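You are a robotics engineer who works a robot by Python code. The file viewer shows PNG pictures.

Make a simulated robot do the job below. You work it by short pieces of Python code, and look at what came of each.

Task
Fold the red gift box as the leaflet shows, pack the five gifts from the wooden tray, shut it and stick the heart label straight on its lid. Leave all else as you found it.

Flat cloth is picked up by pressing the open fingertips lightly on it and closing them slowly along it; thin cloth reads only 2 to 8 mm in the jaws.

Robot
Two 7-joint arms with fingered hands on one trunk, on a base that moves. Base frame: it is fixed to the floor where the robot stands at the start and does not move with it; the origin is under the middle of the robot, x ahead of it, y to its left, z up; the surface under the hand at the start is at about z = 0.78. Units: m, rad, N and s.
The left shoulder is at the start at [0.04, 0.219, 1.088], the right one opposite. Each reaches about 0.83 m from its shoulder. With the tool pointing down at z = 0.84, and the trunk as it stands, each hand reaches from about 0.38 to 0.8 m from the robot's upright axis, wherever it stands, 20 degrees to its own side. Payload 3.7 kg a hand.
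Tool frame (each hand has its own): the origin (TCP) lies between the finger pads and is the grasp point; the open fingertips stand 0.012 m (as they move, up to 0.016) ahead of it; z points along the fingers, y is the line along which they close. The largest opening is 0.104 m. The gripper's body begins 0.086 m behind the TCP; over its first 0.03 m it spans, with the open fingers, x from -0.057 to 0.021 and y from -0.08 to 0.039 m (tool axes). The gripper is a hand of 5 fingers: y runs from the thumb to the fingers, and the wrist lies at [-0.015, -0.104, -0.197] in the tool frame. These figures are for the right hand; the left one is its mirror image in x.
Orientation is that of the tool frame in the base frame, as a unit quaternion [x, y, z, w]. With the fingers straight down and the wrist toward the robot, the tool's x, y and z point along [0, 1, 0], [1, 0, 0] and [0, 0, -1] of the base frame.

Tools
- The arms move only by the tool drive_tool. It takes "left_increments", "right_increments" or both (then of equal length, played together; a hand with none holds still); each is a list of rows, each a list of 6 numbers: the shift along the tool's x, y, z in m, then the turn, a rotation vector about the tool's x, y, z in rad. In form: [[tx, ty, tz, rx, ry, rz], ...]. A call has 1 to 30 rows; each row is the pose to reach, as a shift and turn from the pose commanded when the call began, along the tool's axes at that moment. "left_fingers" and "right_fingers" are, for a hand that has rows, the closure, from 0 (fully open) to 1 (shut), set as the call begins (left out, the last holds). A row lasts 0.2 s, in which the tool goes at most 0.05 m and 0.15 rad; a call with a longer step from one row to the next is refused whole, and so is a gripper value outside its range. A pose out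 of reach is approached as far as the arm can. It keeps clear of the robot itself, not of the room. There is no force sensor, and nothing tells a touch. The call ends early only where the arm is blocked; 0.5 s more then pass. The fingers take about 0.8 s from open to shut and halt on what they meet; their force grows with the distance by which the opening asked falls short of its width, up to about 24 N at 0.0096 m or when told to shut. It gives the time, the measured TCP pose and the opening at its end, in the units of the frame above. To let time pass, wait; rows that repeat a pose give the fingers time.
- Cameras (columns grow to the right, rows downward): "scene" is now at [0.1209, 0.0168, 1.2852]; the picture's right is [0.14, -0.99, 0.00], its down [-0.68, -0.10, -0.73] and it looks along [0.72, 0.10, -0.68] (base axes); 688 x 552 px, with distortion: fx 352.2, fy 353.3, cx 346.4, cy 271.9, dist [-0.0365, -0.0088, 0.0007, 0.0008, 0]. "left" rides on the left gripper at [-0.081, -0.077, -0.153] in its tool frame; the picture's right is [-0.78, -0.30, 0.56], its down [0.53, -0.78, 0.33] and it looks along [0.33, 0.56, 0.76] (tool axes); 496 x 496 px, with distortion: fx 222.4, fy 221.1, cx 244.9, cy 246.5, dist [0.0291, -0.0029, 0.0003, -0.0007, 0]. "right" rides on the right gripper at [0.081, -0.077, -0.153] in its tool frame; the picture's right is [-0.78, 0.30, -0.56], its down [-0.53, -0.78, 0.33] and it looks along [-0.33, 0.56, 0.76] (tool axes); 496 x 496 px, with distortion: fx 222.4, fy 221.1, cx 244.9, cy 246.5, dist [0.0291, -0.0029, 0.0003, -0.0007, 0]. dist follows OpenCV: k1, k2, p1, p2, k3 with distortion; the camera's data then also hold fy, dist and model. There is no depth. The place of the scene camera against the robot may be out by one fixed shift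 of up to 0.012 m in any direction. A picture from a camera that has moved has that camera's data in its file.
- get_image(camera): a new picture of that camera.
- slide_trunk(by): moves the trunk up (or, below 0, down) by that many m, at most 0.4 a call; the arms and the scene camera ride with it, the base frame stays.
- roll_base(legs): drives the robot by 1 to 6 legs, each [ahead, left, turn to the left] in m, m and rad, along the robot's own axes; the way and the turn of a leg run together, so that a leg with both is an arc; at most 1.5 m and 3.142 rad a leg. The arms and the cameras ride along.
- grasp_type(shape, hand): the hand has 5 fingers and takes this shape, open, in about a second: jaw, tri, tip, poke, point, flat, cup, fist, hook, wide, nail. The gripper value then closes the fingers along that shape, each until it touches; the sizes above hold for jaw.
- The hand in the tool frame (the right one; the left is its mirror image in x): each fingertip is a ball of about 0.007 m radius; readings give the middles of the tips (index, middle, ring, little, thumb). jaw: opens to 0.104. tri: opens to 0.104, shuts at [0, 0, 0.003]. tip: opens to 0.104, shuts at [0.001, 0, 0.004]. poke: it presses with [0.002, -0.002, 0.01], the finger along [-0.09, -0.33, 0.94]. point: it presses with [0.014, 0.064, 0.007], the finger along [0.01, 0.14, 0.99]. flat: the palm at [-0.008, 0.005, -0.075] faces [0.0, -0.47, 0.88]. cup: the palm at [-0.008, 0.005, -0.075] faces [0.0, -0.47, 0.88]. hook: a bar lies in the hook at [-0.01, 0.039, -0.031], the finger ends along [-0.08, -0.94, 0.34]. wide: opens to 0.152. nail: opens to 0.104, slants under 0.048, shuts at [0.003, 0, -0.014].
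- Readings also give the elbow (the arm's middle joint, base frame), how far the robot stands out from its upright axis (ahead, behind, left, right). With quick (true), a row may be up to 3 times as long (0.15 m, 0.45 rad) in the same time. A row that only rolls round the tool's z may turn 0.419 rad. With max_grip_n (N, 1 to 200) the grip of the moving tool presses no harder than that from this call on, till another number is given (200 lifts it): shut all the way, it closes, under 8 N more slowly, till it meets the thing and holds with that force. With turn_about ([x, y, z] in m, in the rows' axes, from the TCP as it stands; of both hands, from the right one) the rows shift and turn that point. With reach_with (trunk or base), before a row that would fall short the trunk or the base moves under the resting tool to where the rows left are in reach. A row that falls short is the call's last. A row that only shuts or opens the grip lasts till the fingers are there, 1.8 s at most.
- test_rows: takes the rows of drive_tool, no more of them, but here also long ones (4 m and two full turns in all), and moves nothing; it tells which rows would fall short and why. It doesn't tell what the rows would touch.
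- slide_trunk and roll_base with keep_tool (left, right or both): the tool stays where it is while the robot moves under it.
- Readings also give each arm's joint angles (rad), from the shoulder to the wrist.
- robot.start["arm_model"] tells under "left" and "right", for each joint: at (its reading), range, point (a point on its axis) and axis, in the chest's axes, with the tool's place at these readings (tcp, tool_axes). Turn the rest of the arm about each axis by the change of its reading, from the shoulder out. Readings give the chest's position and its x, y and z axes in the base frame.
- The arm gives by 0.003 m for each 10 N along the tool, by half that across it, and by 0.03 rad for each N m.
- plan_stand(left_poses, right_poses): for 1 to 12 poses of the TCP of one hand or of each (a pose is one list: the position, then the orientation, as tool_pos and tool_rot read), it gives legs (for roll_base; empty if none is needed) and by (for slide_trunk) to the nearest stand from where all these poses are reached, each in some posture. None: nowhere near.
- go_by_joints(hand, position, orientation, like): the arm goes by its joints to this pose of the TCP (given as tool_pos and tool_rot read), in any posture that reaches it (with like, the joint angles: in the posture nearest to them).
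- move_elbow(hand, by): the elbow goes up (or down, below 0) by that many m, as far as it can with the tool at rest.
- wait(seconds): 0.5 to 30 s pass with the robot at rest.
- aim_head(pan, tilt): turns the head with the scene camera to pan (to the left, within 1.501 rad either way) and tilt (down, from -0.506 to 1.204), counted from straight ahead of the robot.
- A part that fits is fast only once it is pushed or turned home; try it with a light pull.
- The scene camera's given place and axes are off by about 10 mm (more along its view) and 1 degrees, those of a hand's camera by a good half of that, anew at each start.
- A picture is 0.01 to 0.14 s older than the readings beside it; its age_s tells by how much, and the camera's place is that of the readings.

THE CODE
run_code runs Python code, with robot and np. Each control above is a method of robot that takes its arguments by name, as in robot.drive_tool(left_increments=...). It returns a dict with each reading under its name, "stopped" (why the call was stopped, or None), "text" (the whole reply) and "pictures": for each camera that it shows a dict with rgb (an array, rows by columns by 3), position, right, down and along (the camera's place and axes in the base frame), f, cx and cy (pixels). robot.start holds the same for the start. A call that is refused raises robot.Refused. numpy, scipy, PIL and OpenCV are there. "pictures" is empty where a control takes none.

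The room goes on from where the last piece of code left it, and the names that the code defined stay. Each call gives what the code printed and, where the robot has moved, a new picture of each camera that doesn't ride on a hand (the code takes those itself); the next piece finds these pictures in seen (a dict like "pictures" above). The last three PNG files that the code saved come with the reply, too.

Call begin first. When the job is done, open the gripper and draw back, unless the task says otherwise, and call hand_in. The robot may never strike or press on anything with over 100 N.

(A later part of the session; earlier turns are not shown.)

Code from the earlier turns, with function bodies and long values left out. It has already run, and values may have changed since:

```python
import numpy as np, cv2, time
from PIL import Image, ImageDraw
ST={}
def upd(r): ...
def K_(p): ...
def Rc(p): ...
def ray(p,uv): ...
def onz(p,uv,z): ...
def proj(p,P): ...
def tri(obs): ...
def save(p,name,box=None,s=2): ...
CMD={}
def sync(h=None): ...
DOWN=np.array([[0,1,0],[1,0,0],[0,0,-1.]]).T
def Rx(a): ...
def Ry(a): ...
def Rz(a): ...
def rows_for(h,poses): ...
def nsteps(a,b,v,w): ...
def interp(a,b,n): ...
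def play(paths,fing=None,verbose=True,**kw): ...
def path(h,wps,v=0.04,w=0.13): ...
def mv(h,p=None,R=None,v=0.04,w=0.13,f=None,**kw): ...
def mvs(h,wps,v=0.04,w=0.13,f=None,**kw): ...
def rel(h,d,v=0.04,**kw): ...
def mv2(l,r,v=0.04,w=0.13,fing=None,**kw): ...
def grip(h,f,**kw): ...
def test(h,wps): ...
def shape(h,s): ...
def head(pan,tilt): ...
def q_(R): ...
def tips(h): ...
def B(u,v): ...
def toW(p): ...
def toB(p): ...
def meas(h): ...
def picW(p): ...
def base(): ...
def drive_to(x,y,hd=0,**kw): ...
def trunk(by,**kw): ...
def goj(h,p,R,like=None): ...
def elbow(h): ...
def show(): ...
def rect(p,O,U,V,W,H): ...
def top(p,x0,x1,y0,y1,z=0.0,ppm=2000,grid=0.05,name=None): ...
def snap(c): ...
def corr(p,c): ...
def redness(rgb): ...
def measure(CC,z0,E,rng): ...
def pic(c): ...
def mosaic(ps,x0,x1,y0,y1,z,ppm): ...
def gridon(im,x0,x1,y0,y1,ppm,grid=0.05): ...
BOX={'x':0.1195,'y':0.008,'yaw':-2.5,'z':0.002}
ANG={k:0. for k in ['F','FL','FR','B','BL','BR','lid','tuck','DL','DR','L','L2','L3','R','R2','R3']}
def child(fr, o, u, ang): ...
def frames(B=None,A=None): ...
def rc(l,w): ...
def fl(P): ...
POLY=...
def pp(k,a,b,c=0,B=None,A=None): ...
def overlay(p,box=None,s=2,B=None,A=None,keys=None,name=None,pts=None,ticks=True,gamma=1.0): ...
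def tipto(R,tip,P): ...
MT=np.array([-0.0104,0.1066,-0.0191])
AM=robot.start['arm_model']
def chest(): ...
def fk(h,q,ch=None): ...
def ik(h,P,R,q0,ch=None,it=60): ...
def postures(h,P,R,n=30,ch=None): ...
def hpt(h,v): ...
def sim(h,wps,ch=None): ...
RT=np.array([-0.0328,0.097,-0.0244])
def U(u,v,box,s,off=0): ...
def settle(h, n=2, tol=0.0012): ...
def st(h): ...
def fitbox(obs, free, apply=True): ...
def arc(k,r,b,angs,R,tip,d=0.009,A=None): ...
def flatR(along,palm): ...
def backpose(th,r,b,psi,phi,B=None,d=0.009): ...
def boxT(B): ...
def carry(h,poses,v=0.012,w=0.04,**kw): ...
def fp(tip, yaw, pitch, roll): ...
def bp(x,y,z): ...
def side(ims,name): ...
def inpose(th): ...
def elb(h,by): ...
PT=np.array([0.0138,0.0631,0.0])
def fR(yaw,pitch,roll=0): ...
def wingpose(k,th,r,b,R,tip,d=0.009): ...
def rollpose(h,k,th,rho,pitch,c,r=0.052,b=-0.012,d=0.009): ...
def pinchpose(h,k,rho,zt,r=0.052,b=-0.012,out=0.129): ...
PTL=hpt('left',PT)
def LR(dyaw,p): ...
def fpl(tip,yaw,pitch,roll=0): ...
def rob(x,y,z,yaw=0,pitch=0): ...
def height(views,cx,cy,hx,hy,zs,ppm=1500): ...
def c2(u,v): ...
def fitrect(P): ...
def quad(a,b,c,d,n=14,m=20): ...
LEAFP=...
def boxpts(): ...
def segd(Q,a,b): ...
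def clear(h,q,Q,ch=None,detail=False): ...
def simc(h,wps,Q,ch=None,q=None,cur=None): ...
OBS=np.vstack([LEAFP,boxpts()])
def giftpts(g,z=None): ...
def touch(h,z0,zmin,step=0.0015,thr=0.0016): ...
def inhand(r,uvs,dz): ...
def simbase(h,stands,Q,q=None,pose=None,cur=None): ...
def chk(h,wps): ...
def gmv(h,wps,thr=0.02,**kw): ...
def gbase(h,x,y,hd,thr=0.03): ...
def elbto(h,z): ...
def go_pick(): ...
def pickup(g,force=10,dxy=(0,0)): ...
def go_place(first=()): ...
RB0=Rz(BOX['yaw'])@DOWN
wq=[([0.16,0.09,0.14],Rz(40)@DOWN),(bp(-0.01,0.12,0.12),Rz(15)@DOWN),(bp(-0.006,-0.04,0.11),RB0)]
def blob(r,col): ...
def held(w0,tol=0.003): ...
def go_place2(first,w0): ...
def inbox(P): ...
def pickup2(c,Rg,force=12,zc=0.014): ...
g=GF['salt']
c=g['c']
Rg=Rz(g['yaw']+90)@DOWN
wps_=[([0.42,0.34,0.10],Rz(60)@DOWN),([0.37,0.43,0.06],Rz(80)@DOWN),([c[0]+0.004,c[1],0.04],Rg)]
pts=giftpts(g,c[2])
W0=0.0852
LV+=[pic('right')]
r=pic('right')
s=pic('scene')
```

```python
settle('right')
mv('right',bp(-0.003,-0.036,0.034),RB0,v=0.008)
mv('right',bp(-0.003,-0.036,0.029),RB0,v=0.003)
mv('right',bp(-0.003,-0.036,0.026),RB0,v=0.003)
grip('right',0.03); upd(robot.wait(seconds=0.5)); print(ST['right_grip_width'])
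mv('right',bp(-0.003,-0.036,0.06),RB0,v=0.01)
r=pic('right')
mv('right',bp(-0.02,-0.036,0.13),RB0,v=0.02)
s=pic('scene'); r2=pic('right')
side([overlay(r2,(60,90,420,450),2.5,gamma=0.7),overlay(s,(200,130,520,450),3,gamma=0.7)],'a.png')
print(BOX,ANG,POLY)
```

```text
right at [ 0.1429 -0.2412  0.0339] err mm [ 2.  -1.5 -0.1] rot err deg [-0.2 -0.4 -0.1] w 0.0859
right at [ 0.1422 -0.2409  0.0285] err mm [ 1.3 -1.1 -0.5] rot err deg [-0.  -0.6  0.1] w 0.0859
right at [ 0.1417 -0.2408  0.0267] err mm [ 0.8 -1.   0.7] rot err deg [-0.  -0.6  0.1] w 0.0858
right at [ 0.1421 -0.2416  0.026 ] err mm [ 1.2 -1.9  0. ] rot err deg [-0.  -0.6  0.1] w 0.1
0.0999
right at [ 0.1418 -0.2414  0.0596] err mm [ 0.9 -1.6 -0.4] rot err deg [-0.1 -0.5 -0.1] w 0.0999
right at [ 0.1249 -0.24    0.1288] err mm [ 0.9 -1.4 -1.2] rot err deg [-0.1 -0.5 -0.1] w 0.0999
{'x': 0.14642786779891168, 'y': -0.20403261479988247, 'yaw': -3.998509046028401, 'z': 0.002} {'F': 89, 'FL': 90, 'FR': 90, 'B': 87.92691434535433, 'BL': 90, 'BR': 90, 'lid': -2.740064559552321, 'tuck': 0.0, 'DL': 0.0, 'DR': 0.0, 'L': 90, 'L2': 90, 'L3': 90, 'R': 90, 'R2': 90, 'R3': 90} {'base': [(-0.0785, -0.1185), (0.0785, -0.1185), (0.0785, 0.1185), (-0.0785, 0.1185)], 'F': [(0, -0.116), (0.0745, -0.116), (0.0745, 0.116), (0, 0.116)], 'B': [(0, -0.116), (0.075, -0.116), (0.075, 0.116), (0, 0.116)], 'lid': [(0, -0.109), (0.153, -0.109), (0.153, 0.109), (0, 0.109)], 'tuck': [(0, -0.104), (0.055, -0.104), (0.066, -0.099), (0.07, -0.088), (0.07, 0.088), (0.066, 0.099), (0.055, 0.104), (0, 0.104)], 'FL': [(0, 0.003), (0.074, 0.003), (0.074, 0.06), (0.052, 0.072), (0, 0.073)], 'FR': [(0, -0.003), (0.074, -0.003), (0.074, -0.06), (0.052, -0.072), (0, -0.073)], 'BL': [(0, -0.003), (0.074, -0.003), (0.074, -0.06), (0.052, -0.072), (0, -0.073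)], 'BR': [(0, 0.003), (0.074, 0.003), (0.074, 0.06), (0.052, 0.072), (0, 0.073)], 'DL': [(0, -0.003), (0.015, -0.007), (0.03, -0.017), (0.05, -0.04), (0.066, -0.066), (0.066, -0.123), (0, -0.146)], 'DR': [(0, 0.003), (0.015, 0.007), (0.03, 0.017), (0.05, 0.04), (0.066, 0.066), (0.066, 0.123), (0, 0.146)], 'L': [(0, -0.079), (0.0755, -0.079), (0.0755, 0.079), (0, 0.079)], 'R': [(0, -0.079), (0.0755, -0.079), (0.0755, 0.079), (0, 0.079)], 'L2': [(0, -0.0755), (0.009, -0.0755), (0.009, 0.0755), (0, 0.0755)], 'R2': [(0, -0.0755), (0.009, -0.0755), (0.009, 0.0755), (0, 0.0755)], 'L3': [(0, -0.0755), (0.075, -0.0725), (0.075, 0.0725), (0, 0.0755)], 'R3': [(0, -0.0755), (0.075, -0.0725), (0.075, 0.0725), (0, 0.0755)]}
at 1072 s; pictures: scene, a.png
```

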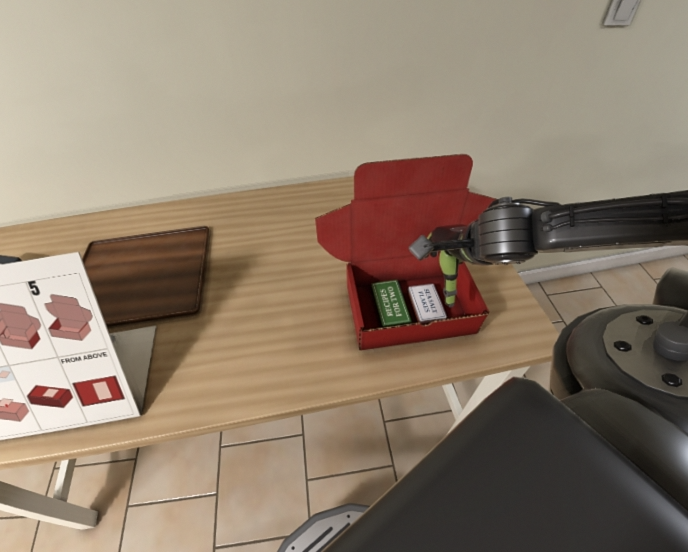

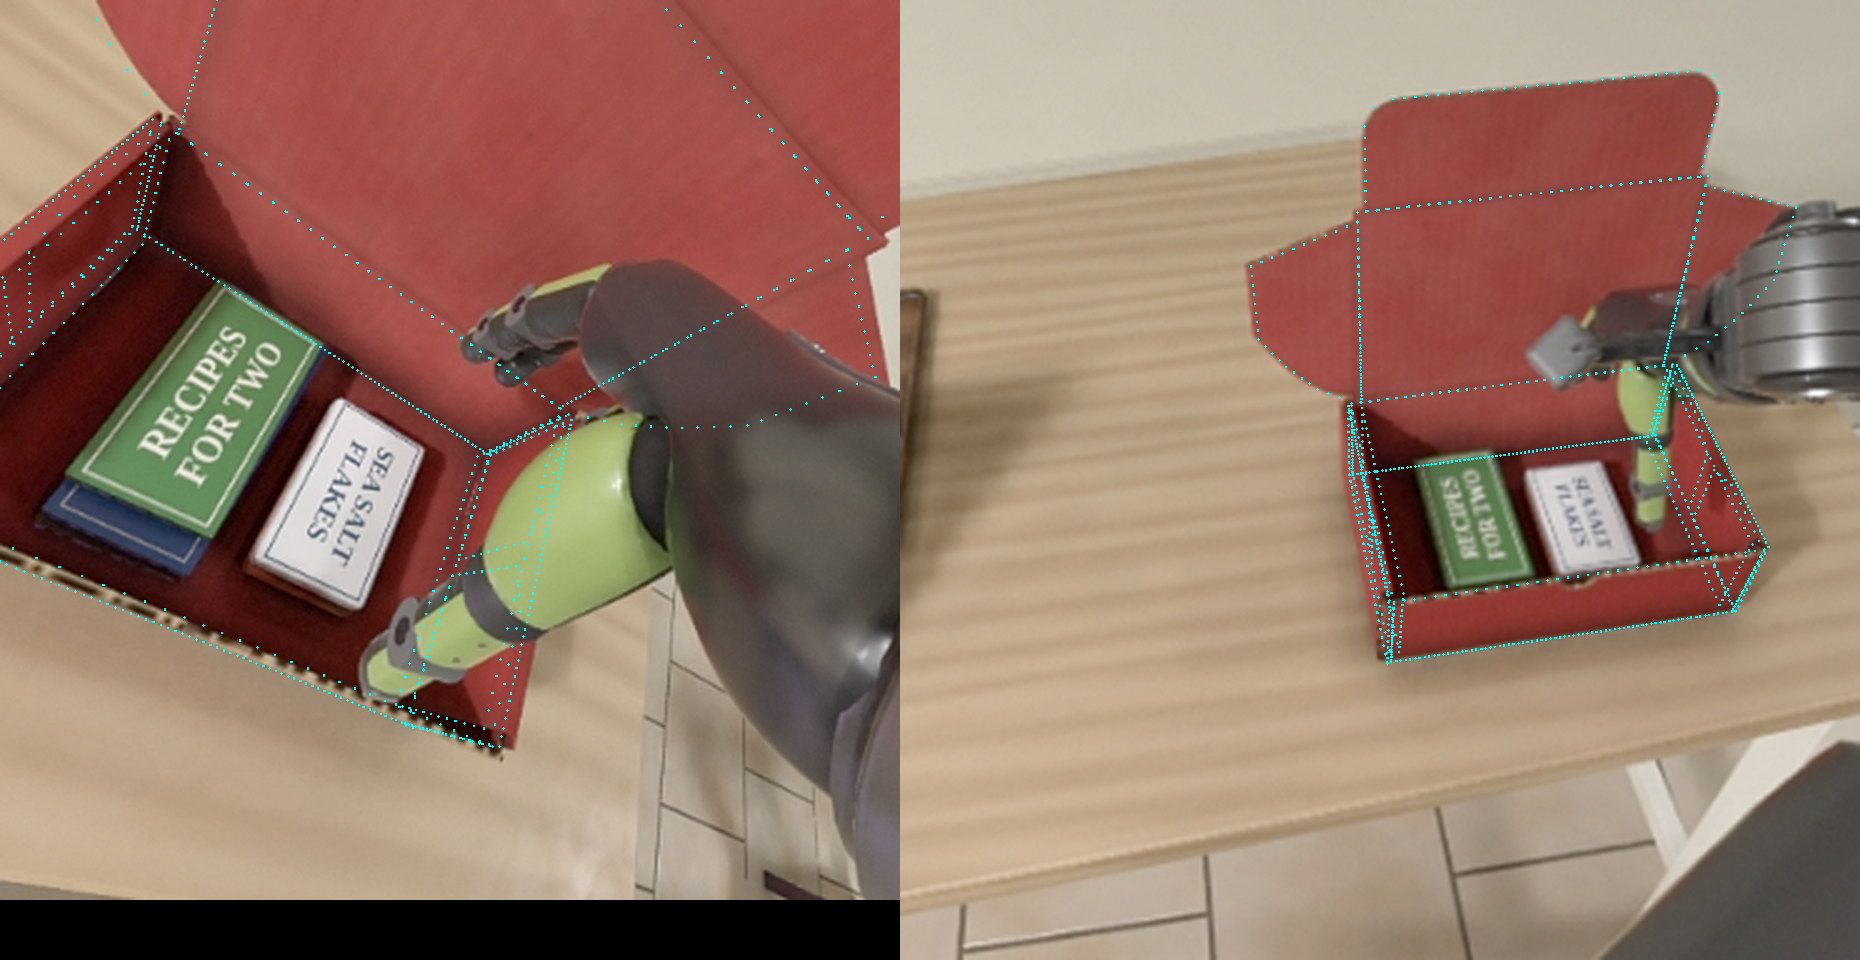

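```python
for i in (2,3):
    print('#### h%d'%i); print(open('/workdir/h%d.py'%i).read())
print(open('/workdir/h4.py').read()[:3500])
print(AM['right']['range'],AM['left']['range']); print(PT,PTL,MT,RT)
show()
```

```text
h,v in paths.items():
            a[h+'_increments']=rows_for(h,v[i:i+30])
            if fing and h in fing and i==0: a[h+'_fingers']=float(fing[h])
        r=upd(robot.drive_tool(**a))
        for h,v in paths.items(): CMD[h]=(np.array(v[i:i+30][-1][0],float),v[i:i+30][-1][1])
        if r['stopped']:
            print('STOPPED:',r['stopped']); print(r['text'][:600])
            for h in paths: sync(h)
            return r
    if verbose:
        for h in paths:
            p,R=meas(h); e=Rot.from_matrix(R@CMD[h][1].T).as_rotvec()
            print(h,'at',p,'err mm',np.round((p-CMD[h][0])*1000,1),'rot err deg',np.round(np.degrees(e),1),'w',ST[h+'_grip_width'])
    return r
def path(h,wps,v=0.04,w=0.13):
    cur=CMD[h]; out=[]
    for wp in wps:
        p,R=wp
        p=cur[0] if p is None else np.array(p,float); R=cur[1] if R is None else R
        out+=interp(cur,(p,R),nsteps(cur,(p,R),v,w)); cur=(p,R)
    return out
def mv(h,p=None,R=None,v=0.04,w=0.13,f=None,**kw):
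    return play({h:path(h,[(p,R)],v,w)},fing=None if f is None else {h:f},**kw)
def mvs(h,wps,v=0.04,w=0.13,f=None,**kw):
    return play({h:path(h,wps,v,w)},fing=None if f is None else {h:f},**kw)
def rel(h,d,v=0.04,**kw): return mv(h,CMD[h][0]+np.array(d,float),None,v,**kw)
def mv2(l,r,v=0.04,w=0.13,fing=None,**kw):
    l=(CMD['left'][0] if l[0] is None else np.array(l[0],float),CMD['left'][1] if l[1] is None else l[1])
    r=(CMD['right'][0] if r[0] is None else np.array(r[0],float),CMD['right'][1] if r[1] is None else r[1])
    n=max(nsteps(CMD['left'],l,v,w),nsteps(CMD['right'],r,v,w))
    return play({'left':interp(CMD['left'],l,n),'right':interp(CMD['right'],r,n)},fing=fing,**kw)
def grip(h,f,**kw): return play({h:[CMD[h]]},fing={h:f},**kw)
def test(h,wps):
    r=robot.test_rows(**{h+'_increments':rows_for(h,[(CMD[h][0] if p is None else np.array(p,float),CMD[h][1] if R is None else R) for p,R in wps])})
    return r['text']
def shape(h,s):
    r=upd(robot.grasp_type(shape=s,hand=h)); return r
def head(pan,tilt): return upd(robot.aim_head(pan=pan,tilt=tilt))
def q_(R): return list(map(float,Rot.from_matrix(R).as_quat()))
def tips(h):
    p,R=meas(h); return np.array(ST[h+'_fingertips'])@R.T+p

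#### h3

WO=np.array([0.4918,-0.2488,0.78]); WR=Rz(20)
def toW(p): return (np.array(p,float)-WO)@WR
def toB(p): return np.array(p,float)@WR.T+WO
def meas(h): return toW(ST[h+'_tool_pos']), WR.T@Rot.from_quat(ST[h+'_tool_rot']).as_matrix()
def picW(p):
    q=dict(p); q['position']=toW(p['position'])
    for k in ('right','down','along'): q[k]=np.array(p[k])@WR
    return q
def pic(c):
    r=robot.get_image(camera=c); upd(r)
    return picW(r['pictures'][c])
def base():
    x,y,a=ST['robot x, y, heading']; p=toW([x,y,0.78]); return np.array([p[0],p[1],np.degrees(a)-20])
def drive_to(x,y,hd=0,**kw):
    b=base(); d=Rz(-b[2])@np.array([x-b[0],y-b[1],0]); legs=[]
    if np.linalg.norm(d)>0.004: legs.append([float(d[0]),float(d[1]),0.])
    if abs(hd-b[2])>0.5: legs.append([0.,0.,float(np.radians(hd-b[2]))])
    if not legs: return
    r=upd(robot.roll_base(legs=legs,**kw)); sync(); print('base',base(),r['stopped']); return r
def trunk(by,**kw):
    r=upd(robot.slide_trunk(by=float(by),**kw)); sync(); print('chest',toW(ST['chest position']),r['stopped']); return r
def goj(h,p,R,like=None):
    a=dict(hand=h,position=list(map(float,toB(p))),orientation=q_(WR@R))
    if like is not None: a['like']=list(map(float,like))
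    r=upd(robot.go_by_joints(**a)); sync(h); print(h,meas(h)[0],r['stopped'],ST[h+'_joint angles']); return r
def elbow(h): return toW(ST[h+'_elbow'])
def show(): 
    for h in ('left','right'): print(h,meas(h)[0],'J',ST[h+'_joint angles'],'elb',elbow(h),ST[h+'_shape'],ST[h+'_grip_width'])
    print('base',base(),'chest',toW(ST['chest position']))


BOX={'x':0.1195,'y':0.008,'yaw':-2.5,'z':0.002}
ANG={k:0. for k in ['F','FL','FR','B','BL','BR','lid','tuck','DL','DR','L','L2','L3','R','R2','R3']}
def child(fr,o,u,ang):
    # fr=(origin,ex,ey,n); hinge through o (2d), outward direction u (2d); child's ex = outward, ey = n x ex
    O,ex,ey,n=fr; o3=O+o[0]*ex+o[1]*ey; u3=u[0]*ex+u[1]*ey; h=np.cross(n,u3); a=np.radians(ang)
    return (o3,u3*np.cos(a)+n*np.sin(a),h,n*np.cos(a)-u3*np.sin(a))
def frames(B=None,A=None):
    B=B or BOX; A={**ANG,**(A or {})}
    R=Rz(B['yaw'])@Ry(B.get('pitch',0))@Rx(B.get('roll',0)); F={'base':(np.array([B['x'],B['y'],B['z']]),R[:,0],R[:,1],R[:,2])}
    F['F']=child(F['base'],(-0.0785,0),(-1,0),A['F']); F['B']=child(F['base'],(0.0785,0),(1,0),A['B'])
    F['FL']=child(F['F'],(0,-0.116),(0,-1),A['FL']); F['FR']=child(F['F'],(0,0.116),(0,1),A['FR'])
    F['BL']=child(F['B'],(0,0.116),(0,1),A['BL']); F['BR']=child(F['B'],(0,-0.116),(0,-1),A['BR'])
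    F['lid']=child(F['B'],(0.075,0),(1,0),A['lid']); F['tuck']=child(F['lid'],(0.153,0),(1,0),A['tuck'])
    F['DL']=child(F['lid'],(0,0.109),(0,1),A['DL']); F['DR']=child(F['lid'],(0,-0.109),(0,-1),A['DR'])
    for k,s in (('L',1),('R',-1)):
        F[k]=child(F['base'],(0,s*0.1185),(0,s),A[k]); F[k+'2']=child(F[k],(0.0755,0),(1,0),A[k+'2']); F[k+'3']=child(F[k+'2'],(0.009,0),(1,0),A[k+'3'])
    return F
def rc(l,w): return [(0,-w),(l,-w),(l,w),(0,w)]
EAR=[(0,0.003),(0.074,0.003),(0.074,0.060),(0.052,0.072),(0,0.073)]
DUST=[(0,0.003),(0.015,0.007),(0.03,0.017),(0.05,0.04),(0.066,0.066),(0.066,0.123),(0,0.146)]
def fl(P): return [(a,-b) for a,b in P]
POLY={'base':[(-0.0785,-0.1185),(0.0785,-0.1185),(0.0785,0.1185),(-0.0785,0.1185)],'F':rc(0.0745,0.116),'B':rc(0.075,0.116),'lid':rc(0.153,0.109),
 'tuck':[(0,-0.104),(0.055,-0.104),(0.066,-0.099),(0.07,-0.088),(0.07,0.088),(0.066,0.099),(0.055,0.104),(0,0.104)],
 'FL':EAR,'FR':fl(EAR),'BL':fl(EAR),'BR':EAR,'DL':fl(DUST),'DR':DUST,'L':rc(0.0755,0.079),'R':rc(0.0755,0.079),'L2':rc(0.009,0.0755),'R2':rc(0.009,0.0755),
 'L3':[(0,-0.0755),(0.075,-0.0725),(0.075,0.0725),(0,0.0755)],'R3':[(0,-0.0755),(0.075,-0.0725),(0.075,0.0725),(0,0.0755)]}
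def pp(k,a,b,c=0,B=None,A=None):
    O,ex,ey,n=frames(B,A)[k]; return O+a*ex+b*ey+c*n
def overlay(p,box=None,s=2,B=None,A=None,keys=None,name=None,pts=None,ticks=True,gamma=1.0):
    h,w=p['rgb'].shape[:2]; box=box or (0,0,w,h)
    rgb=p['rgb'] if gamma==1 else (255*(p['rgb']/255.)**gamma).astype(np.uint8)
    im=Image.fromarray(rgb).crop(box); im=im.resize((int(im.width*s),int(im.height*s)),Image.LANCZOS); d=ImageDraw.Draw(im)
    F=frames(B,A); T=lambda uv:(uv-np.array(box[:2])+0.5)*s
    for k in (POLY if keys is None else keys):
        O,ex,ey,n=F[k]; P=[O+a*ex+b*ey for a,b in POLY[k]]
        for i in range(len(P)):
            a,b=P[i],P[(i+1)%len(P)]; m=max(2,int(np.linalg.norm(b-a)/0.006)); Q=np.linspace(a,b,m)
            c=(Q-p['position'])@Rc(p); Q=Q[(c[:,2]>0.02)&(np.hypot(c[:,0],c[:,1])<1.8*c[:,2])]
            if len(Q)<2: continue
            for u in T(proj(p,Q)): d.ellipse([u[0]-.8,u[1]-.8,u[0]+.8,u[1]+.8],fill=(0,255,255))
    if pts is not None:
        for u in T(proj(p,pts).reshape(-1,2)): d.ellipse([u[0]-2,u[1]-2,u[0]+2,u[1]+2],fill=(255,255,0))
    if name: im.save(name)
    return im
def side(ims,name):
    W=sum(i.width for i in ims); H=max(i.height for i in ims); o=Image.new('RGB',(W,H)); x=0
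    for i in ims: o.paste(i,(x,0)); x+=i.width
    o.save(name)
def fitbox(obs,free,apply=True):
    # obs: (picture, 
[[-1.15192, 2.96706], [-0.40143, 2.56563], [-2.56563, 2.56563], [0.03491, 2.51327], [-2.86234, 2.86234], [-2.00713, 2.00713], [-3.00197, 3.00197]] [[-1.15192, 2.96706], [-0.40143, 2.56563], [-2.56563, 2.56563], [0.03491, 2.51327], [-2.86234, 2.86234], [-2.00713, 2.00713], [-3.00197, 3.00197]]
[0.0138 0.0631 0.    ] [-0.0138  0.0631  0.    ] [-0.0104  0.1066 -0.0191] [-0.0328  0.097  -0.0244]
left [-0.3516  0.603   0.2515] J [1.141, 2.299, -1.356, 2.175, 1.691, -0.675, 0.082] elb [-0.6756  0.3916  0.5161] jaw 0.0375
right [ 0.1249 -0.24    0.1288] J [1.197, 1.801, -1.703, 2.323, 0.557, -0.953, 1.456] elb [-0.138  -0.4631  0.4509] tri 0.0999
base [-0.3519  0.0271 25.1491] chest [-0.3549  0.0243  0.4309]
at 1072 s; pictures: none, as the robot has not moved
```

```python
gmv('right',[(bp(-0.06,-0.06,0.16),RB0),(bp(-0.09,-0.16,0.20),Rz(BOX['yaw'])@Rx(15)@DOWN)])
grip('right',0.6); show()
q=np.array(ST['right_joint angles']); cur=base(); cz=chest()[0][2]
for s_ in [(-0.40,-0.05,25),(-0.40,-0.05,-4),(-0.38,-0.167,-4)]:
    s_=np.array(s_,float); em=0; cm=(9,'')
    for a in np.linspace(0,1,12)[1:]:
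        c_=cur+(s_-cur)*a; ch=(np.array([c_[0],c_[1],cz]),Rz(c_[2])); q,e=ik('right',*CMD['right'],q,ch); em=max(em,e); cm=min(cm,clear('right',q,OBS,ch,True))
    cur=s_; print(s_,em,cm,np.round(q,2),fk('right',q,ch)[2][[1,3,5]].round(2).tolist(), 'left',clear('left',np.array(ST['left_joint angles']),OBS,ch,True))
```

```text
right at [ 0.0459 -0.3594  0.1998] err mm [ 0.4 -2.  -0.2] rot err deg [-0.3 -0.5 -0.3] w 0.0416
left [-0.3517  0.6029  0.2516] J [1.141, 2.297, -1.361, 2.175, 1.686, -0.672, 0.086] elb [-0.674   0.3873  0.5194] jaw 0.0375
right [ 0.0459 -0.3594  0.1998] J [0.314, 2.424, -1.491, 2.218, 1.393, 0.314, 0.841] elb [-0.191  -0.3899  0.6511] tri 0.0416
base [-0.3519  0.0271 25.1491] chest [-0.3552  0.0244  0.4332]
[-0.4  -0.05 25.  ] 0.0002515641933353999 (np.float64(0.14805493280029158), 'hand') [ 0.03  2.41 -1.11  2.33  2.16  0.34  0.33] [[-0.27, -0.23, 0.43], [-0.17, -0.44, 0.66], [-0.06, -0.42, 0.39]] left (np.float64(0.5059122580590238), 'hand')
[-0.4  -0.05 -4.  ] 0.0023689512781071252 (np.float64(0.14805352652234552), 'hand') [-0.63  2.52 -0.04  2.07  2.81  0.16 -0.13] [[-0.38, -0.27, 0.43], [-0.22, -0.47, 0.63], [-0.06, -0.42, 0.39]] left (np.float64(0.2516371363903747), 'hand')
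[-0.38  -0.167 -4.   ] 0.05749550711801646 (np.float64(0.14859776885234657), 'hand') [-0.72  2.52  0.1   2.23  2.81  0.36 -0.11] [[-0.36, -0.39, 0.43], [-0.18, -0.59, 0.61], [-0.07, -0.48, 0.36]] left (np.float64(0.23198208884665258), 'hand')
at 1076 s; pictures: scene
```

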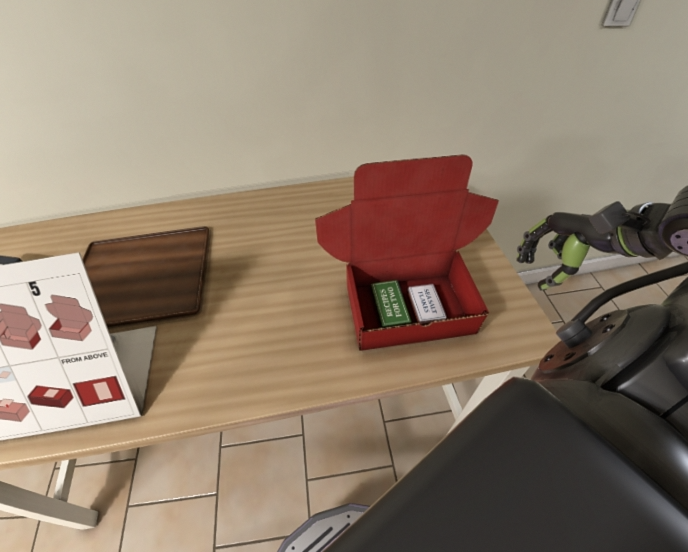

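```python
drive_to(-0.41,0.0,25); drive_to(-0.41,0.0,-4); drive_to(-0.41,-0.165,-4)
head(0,0.55); show()
Y=Rz(BOX['yaw'])
RH={'right':Y@Rx(20)@DOWN,'left':Y@Rx(-20)@DOWN}
RP={'right':Y@Rx(45)@DOWN,'left':Y@Rx(-45)@DOWN}
TIP={'right':PT,'left':PTL}
for h,P,R in [('right',pp('tuck',0.036,0.0),RH['right']),('left',tipto(RP['left'],PTL,pp('DL',0.055,-0.108,-0.009)),RP['left']),('left',tipto(RP['left'],PTL,pp('DL',0.055,-0.108,-0.009,A={'DL':130})),RP['left'])]:
    print(h,P)
    for m,q,e in postures(h,P,R,n=20)[:5]: print('  ',round(m,2),np.round(q,2),np.round(e,2),clear(h,q,LEAFP,None,True))
s=pic('scene'); overlay(s,(200,100,520,420),3,gamma=0.7,name='a.png')
```

```text
base [-0.4125 -0.0014 24.9772] None
base [-0.4147 -0.0017 -3.7853] None
base [-0.4079 -0.1708 -3.8426] None
left [-0.1242  0.336   0.2501] J [1.141, 2.297, -1.361, 2.175, 1.688, -0.672, 0.084] elb [-0.5113  0.3097  0.521 ] jaw 0.0375
right [-0.2423 -0.6977  0.1999] J [0.297, 2.424, -1.487, 2.213, 1.374, 0.328, 0.869] elb [-0.4612 -0.6081  0.6491] tri 0.0421
base [-0.408  -0.1707 -3.8426] chest [-0.408  -0.1682  0.4321]
right [ 0.2433 -0.2108  0.2653]
   0.67 [ 1.41  0.27 -1.23  1.2  -2.15  1.13 -2.11] [-0.08 -0.48  0.39] (np.float64(0.30734490042791973), 'hand')
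   0.63 [ 1.8   0.26 -1.94  1.2   1.47 -0.75  1.2 ] [-0.08 -0.48  0.5 ] (np.float64(0.30743104953836253), 'hand')
   0.6 [ 1.32  0.23 -1.07  1.2  -2.27  1.21 -2.18] [-0.08 -0.47  0.36] (np.float64(0.3074222089235196), 'hand')
   0.47 [ 1.13  0.07 -0.65  1.2   0.55 -1.39  0.75] [-0.09 -0.42  0.31] (np.float64(0.2639440037525312), 'fore')
   0.33 [ 1.05 -0.07 -0.39  1.2   0.33 -1.47  0.59] [-0.1  -0.38  0.29] (np.float64(0.2434193612557684), 'fore')
left [ 0.1946 -0.0332  0.1741]
   0.82 [ 0.57  0.43 -0.16  1.48  1.06 -1.18  0.4 ] [-0.17  0.16  0.2 ] (np.float64(0.15280676297989787), 'fore')
   0.66 [ 0.56  0.25  0.05  1.48  0.89 -1.34  0.28] [-0.17  0.11  0.18] (np.float64(0.1363102336918987), 'fore')
   0.57 [ 0.57  0.17  0.15  1.48  0.81 -1.41  0.22] [-0.16  0.09  0.18] (np.float64(0.1332612132732065), 'fore')
   0.52 [ 0.58  0.12  0.21  1.48  0.76 -1.45  0.18] [-0.16  0.07  0.18] (np.float64(0.13290049381932612), 'fore')
   0.44 [ 0.9   0.85 -0.96  1.48 -1.63  0.67 -2.56] [-0.16  0.26  0.3 ] (np.float64(0.1721483780745845), 'wr')
left [ 0.1322 -0.1125  0.1788]
   0.71 [ 1.06  0.9  -1.31  1.8  -2.09  0.54 -1.89] [-0.15  0.27  0.33] (np.float64(0.1933975086594434), 'hand')
   0.71 [ 0.68  0.74 -0.76  1.8  -2.12  0.82 -2.15] [-0.18  0.24  0.25] (np.float64(0.19339960015976626), 'hand')
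   0.71 [ 1.43  0.9  -1.79  1.8   0.94 -0.33  1.57] [-0.13  0.27  0.4 ] (np.float64(0.1933972379301621), 'hand')
   0.71 [ 1.35  0.91 -1.69  1.8  -2.16  0.38 -1.66] [-0.13  0.27  0.39] (np.float64(0.19341055486505046), 'hand')
   0.55 [ 0.41  0.15 -0.05  1.8   0.73 -1.37  0.5 ] [-0.21  0.08  0.15] (np.float64(0.10477187902301636), 'fore')
at 1083 s; pictures: scene, a.png
```

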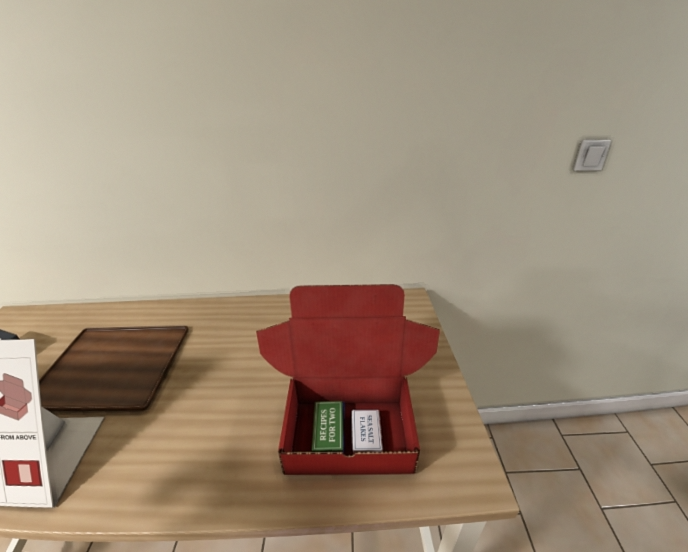

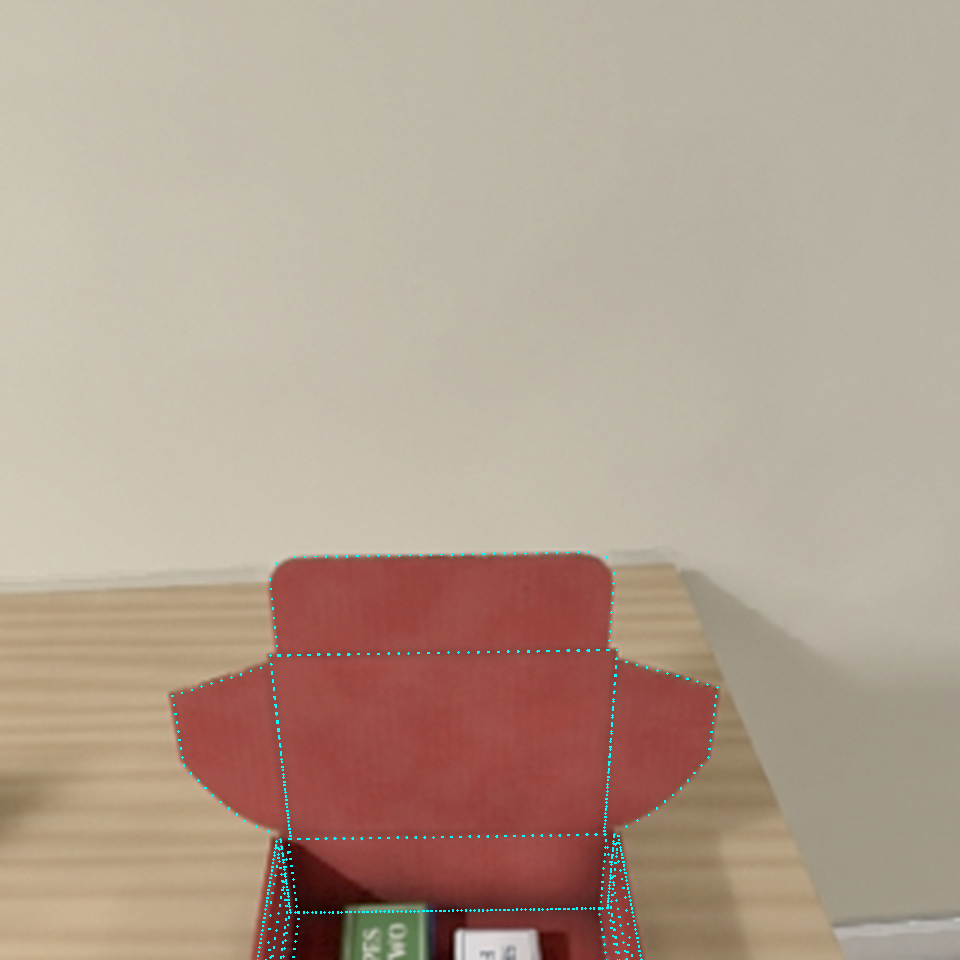

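```python
head(0,0.7)
OBS=np.vstack([LEAFP,boxpts()])
shape('right','jaw'); grip('right',0.45,max_grip_n=15); shape('left','point')
PH=pp('tuck',0.036,0.0)
wr=[([-0.06,-0.52,0.28],Y@Rx(20)@DOWN),(PH+[-0.13,-0.12,0.085],RH['right']),(PH+[0,-0.025,0.075],RH['right'])]
PL0=tipto(RP['left'],PTL,pp('DL',0.055,-0.108,-0.009))
wl=[([-0.04,0.17,0.25],Y@Rx(-20)@DOWN),(PL0+[-0.07,0.08,0.05],RP['left']),(PL0+[0.015,0.05,0.03],RP['left'])]
simc('right',wr,OBS); simc('left',wl,OBS)
print(test('right',wr)[:200]); print(test('left',wl)[:200])
```

```text
right at [-0.2423 -0.6977  0.1999] err mm [-0.3  1.6  1. ] rot err deg [0. 0. 0.] w 0.0572
err 0.000 clr 0.322 hand q [-0.07  2.52 -0.52  2.27  0.83  0.2   1.74] elb [-0.36 -0.59  0.68]
err 0.081 clr 0.167 hand q [-0.55  2.52  0.29  1.93 -0.05  0.09  2.95] elb [-0.24 -0.58  0.64]
err 0.153 clr 0.080 hand q [-1.01  2.52  0.72  1.57 -0.19  0.1   2.95] elb [-0.16 -0.58  0.56]
err 0.000 clr 0.200 hand q [ 1.11  1.92 -1.24  2.24  1.72 -0.68  0.41] elb [-0.41  0.35  0.48]
err 0.000 clr 0.156 wr q [ 1.07  1.26 -1.22  1.75  1.86 -0.57  0.47] elb [-0.23  0.33  0.39]
err 0.000 clr 0.102 hand q [ 1.13  0.96 -1.21  1.38  1.86 -0.64  0.37] elb [-0.16  0.28  0.36]
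right hand would fall short: row 2, 3 (row 2: joint 2, 7 at its end (1 is at the shoulder); short by 0.157 m and 0.017 rad; another posture of the arm reaches the last pose; with reach_with the robot 
every row is in reach
left fingertips at the last pose, as now bent (base frame): [[0.749, -0.152, 0.993], [0.665, -0.12, 1.013], [0.659, -0.107, 1.006], [0.656, -0.096, 1.0], [0.715, -0.144, 1.016]]
at 1088 s; pictures: scene
```

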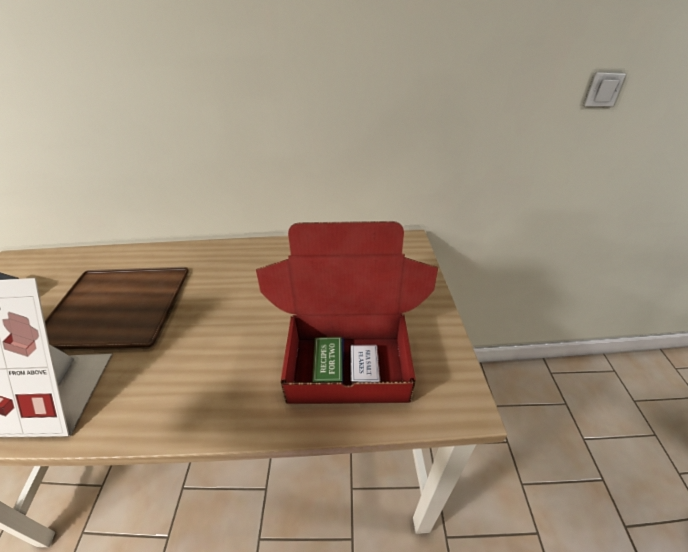

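```python
elb('right',-0.22); show()
simc('right',wr,OBS); print(test('right',wr)[:200])
```

```text
right J [0.759, 2.409, -1.592, 2.213, -0.649, 0.101, 2.752] [-0.5486 -0.6057  0.5966] None
left [-0.1241  0.336   0.25  ] J [1.14, 2.293, -1.363, 2.175, 1.684, -0.67, 0.087] elb [-0.5134  0.3082  0.5211] point 0.0957
right [-0.2423 -0.6977  0.1998] J [0.759, 2.409, -1.592, 2.213, -0.649, 0.101, 2.752] elb [-0.5486 -0.6057  0.5966] jaw 0.0572
base [-0.408  -0.1707 -3.8426] chest [-0.4109 -0.1688  0.4337]
err 0.000 clr 0.322 hand q [ 0.04  2.34 -0.48  2.26 -0.44  0.15  2.95] elb [-0.39 -0.63  0.65]
err 0.081 clr 0.168 hand q [-0.56  2.52  0.3   1.92 -0.05  0.09  2.95] elb [-0.24 -0.58  0.64]
err 0.154 clr 0.081 hand q [-1.03  2.52  0.72  1.56 -0.19  0.1   2.95] elb [-0.16 -0.58  0.56]
right hand would fall short: row 2, 3 (row 2: joint 2, 7 at its end (1 is at the shoulder); short by 0.157 m and 0.017 rad; another posture of the arm reaches the last pose; with reach_with the robot
at 1091 s; pictures: scene
```

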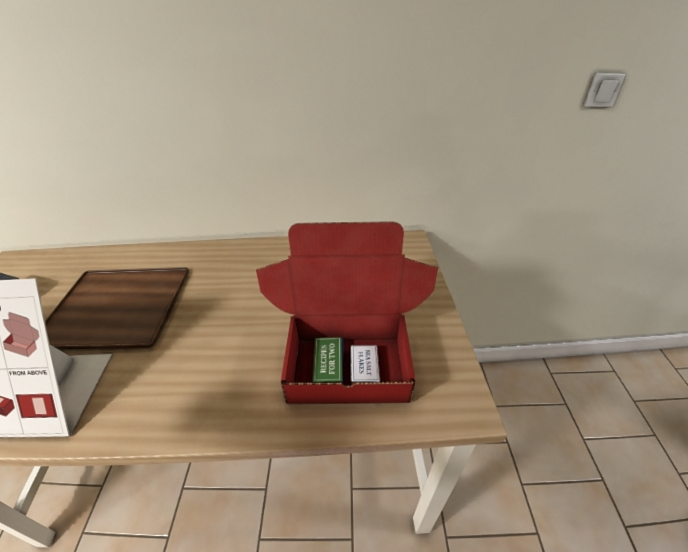

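```python
goj('right',[-0.10,-0.62,0.27],Y@Rx(10)@DOWN,like=[1.3,1.3,-1.6,2.1,1.2,-0.7,1.0]); show()
wr=wr[1:]
simc('right',wr,OBS)
gmv('right',wr); gmv('left',wl); settle('right'); settle('left'); show()
r=pic('right'); l=pic('left'); s=pic('scene')
side([overlay(l,None,1.35,gamma=0.7),overlay(s,(190,100,520,430),2,gamma=0.7),overlay(r,None,1.35,gamma=0.7)],'a.png')
```

```text
right [-0.1007 -0.6195  0.2703] None [1.447, 1.948, -1.384, 2.157, 1.658, -0.937, 0.272]
left [-0.124   0.3359  0.25  ] J [1.147, 2.295, -1.367, 2.175, 1.682, -0.674, 0.086] elb [-0.5135  0.3092  0.5154] point 0.0957
right [-0.1007 -0.6195  0.2703] J [1.447, 1.948, -1.384, 2.157, 1.658, -0.937, 0.272] elb [-0.4977 -0.69    0.4502] jaw 0.0572
base [-0.408  -0.1707 -3.8426] chest [-0.408  -0.1693  0.4333]
err 0.000 clr 0.151 hand q [ 1.58  0.82 -1.26  1.86  1.25 -1.28  1.17] elb [-0.17 -0.63  0.44]
err 0.000 clr 0.084 hand q [ 1.6   0.32 -1.32  1.18  1.19 -1.17  0.99] elb [-0.08 -0.5   0.45]
left [0.2085 0.0161 0.2028] J [1.117, 0.972, -1.194, 1.414, 1.819, -0.648, 0.412] elb [-0.1587  0.2842  0.3559] point 0.0957
right [ 0.2434 -0.2362  0.3401] J [1.593, 0.34, -1.293, 1.204, 1.187, -1.18, 0.991] elb [-0.085  -0.5005  0.4477] jaw 0.0572
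base [-0.408  -0.1707 -3.8426] chest [-0.4035 -0.1692  0.4326]
scaled 0.995995995995996
at 1105 s; pictures: scene, a.png
```

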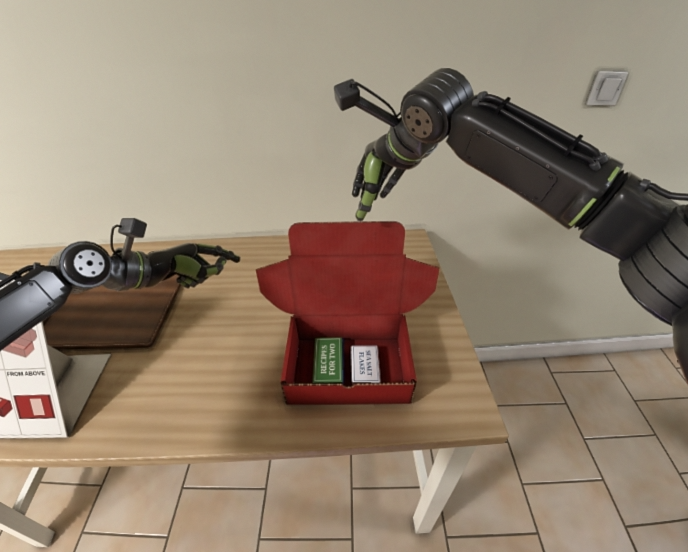

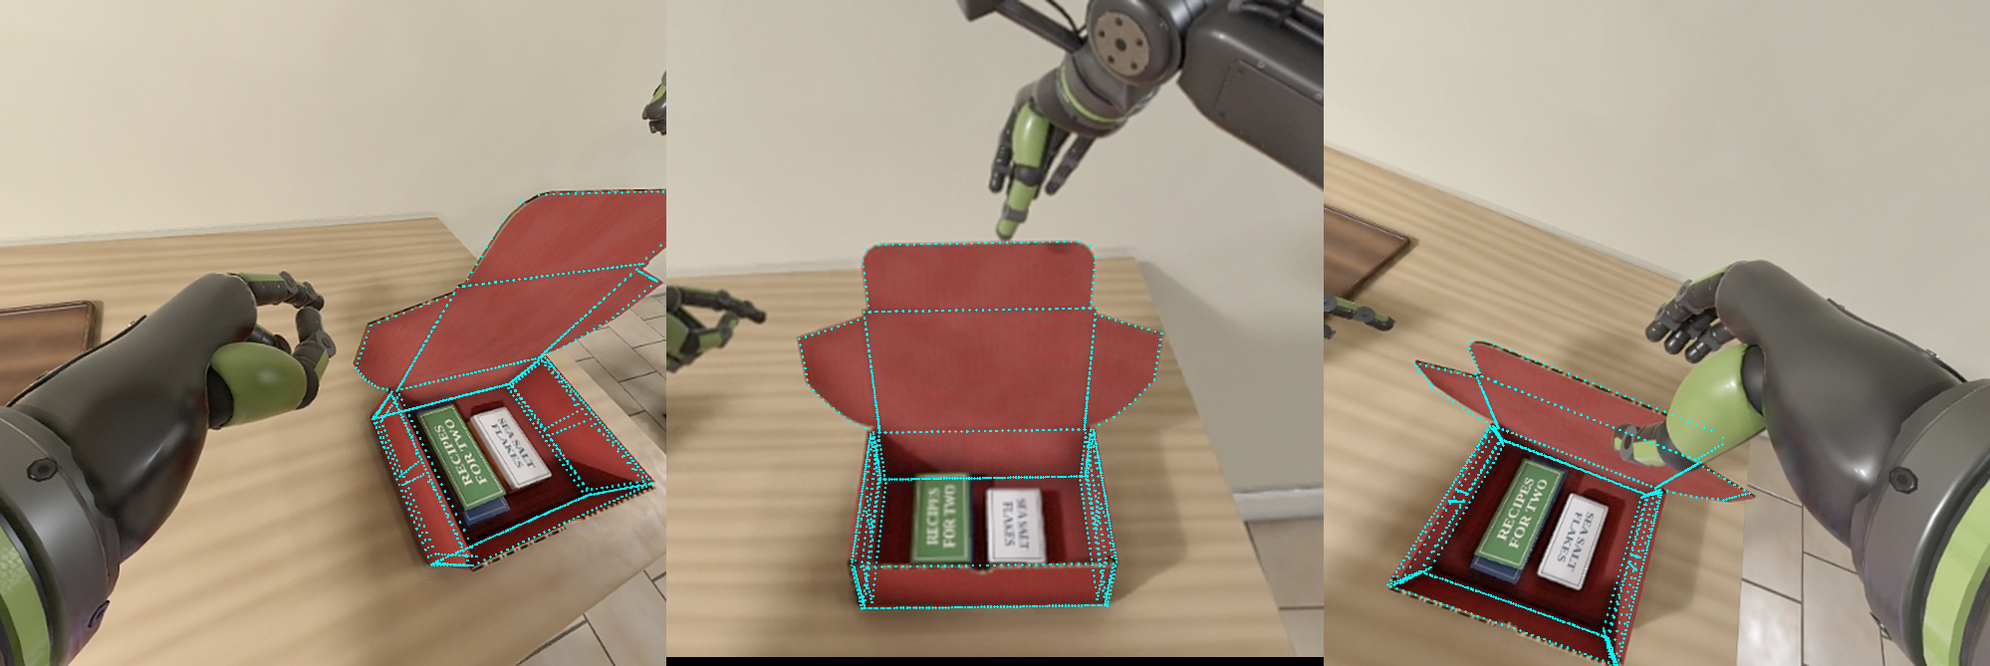

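```python
mv('right',PH,RH['right'],v=0.012); settle('right')
grip('right',1,max_grip_n=15); upd(robot.wait(seconds=0.6)); print(ST['right_fingertips'],ST['right_grip_width'])
print(ST['left_fingertips'])
mv('left',PL0+[0.01,0,0],RP['left'],v=0.015); settle('left')
r=pic('right'); l=pic('left'); s=pic('scene')
side([overlay(l,(150,100,496,446),1.9,gamma=0.7),overlay(s,(190,100,520,430),2,gamma=0.7),overlay(r,(0,130,346,476),1.9,gamma=0.7)],'a.png')
```

```text
right at [ 0.2443 -0.2096  0.2663] err mm [1.  1.2 1. ] rot err deg [0.2 0.  0.1] w 0.0572
right at [ 0.2447 -0.2109  0.265 ] err mm [ 1.5 -0.1 -0.3] rot err deg [0.2 0.1 0.4] w 0.0
[[0.0052, 0.0024, 0.0035], [-0.0125, 0.0022, 0.0042], [-0.0266, 0.0025, 0.0006], [-0.043, 0.0398, -0.0116], [0.0004, -0.01, 0.0025]] 0.0
[[-0.014, 0.0617, 0.0], [0.01, -0.0064, -0.0561], [0.0246, -0.0088, -0.063], [0.0372, -0.0094, -0.0678], [-0.0173, 0.0296, -0.0271]]
left at [ 0.2028 -0.034   0.175 ] err mm [-1.8 -0.8  0.9] rot err deg [ 0.3  0.1 -0.2] w 0.0957
at 1114 s; pictures: scene, a.png
```

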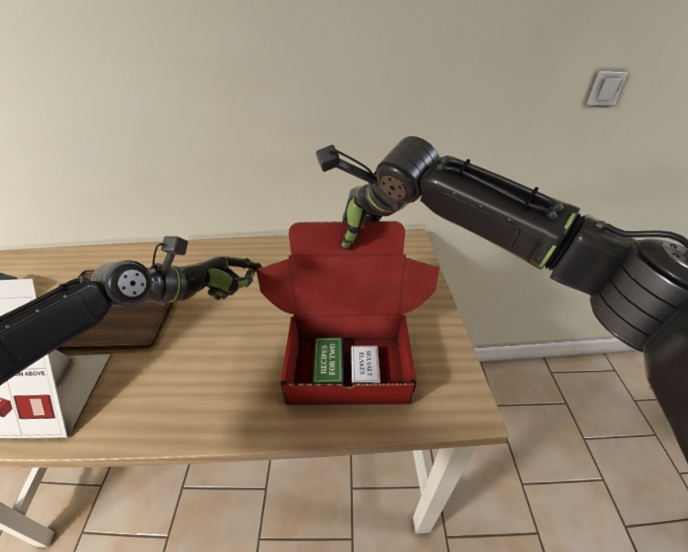

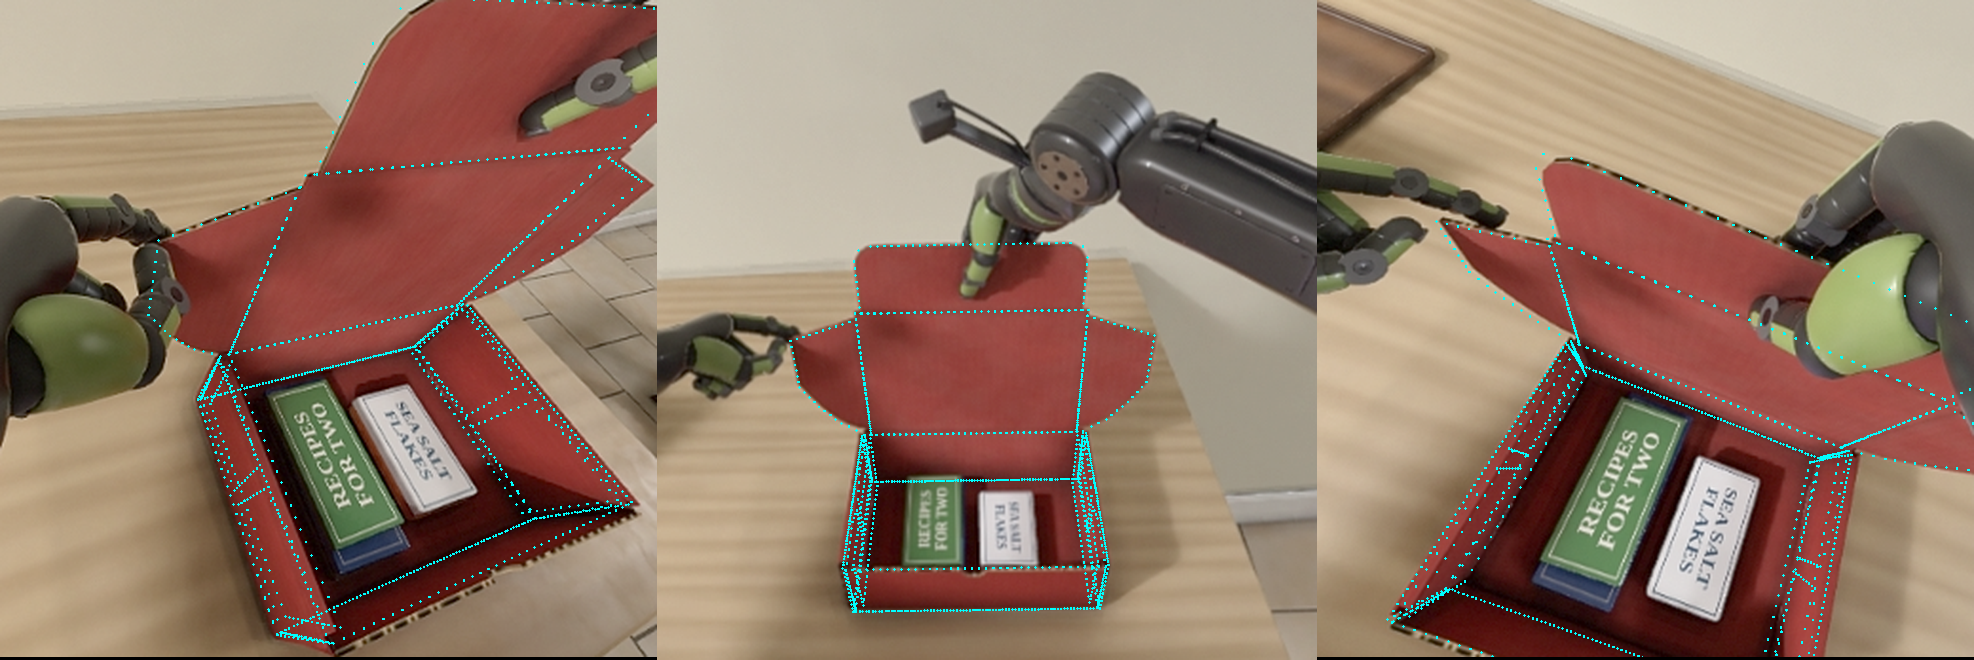

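```python
def look3(lb=(150,100,496,446),sb=(190,100,520,430),rb=(0,130,346,476),A=None,keys=None):
    global r,l,s
    r=pic('right'); l=pic('left'); s=pic('scene')
    side([overlay(l,lb,660/(lb[2]-lb[0]),gamma=0.7,A=A,keys=keys),overlay(s,sb,660/(sb[2]-sb[0]),gamma=0.7,A=A,keys=keys),overlay(r,rb,660/(rb[2]-rb[0]),gamma=0.7,A=A,keys=keys)],'a.png')
mvs('left',arc('DL',0.054,-0.106,[0,10,20,30,45],RP['left'],PTL),v=0.006)
print(meas('right')[0]-CMD['right'][0])
look3(A={'DL':45})
```

```text
left at [ 0.1544 -0.0399  0.1754] err mm [ 1.2  0.9 -0.1] rot err deg [ 0.1 -0.1  0.4] w 0.0957
[ 0.0012 -0.0005 -0.0004]
at 1116 s; pictures: scene, a.png
```

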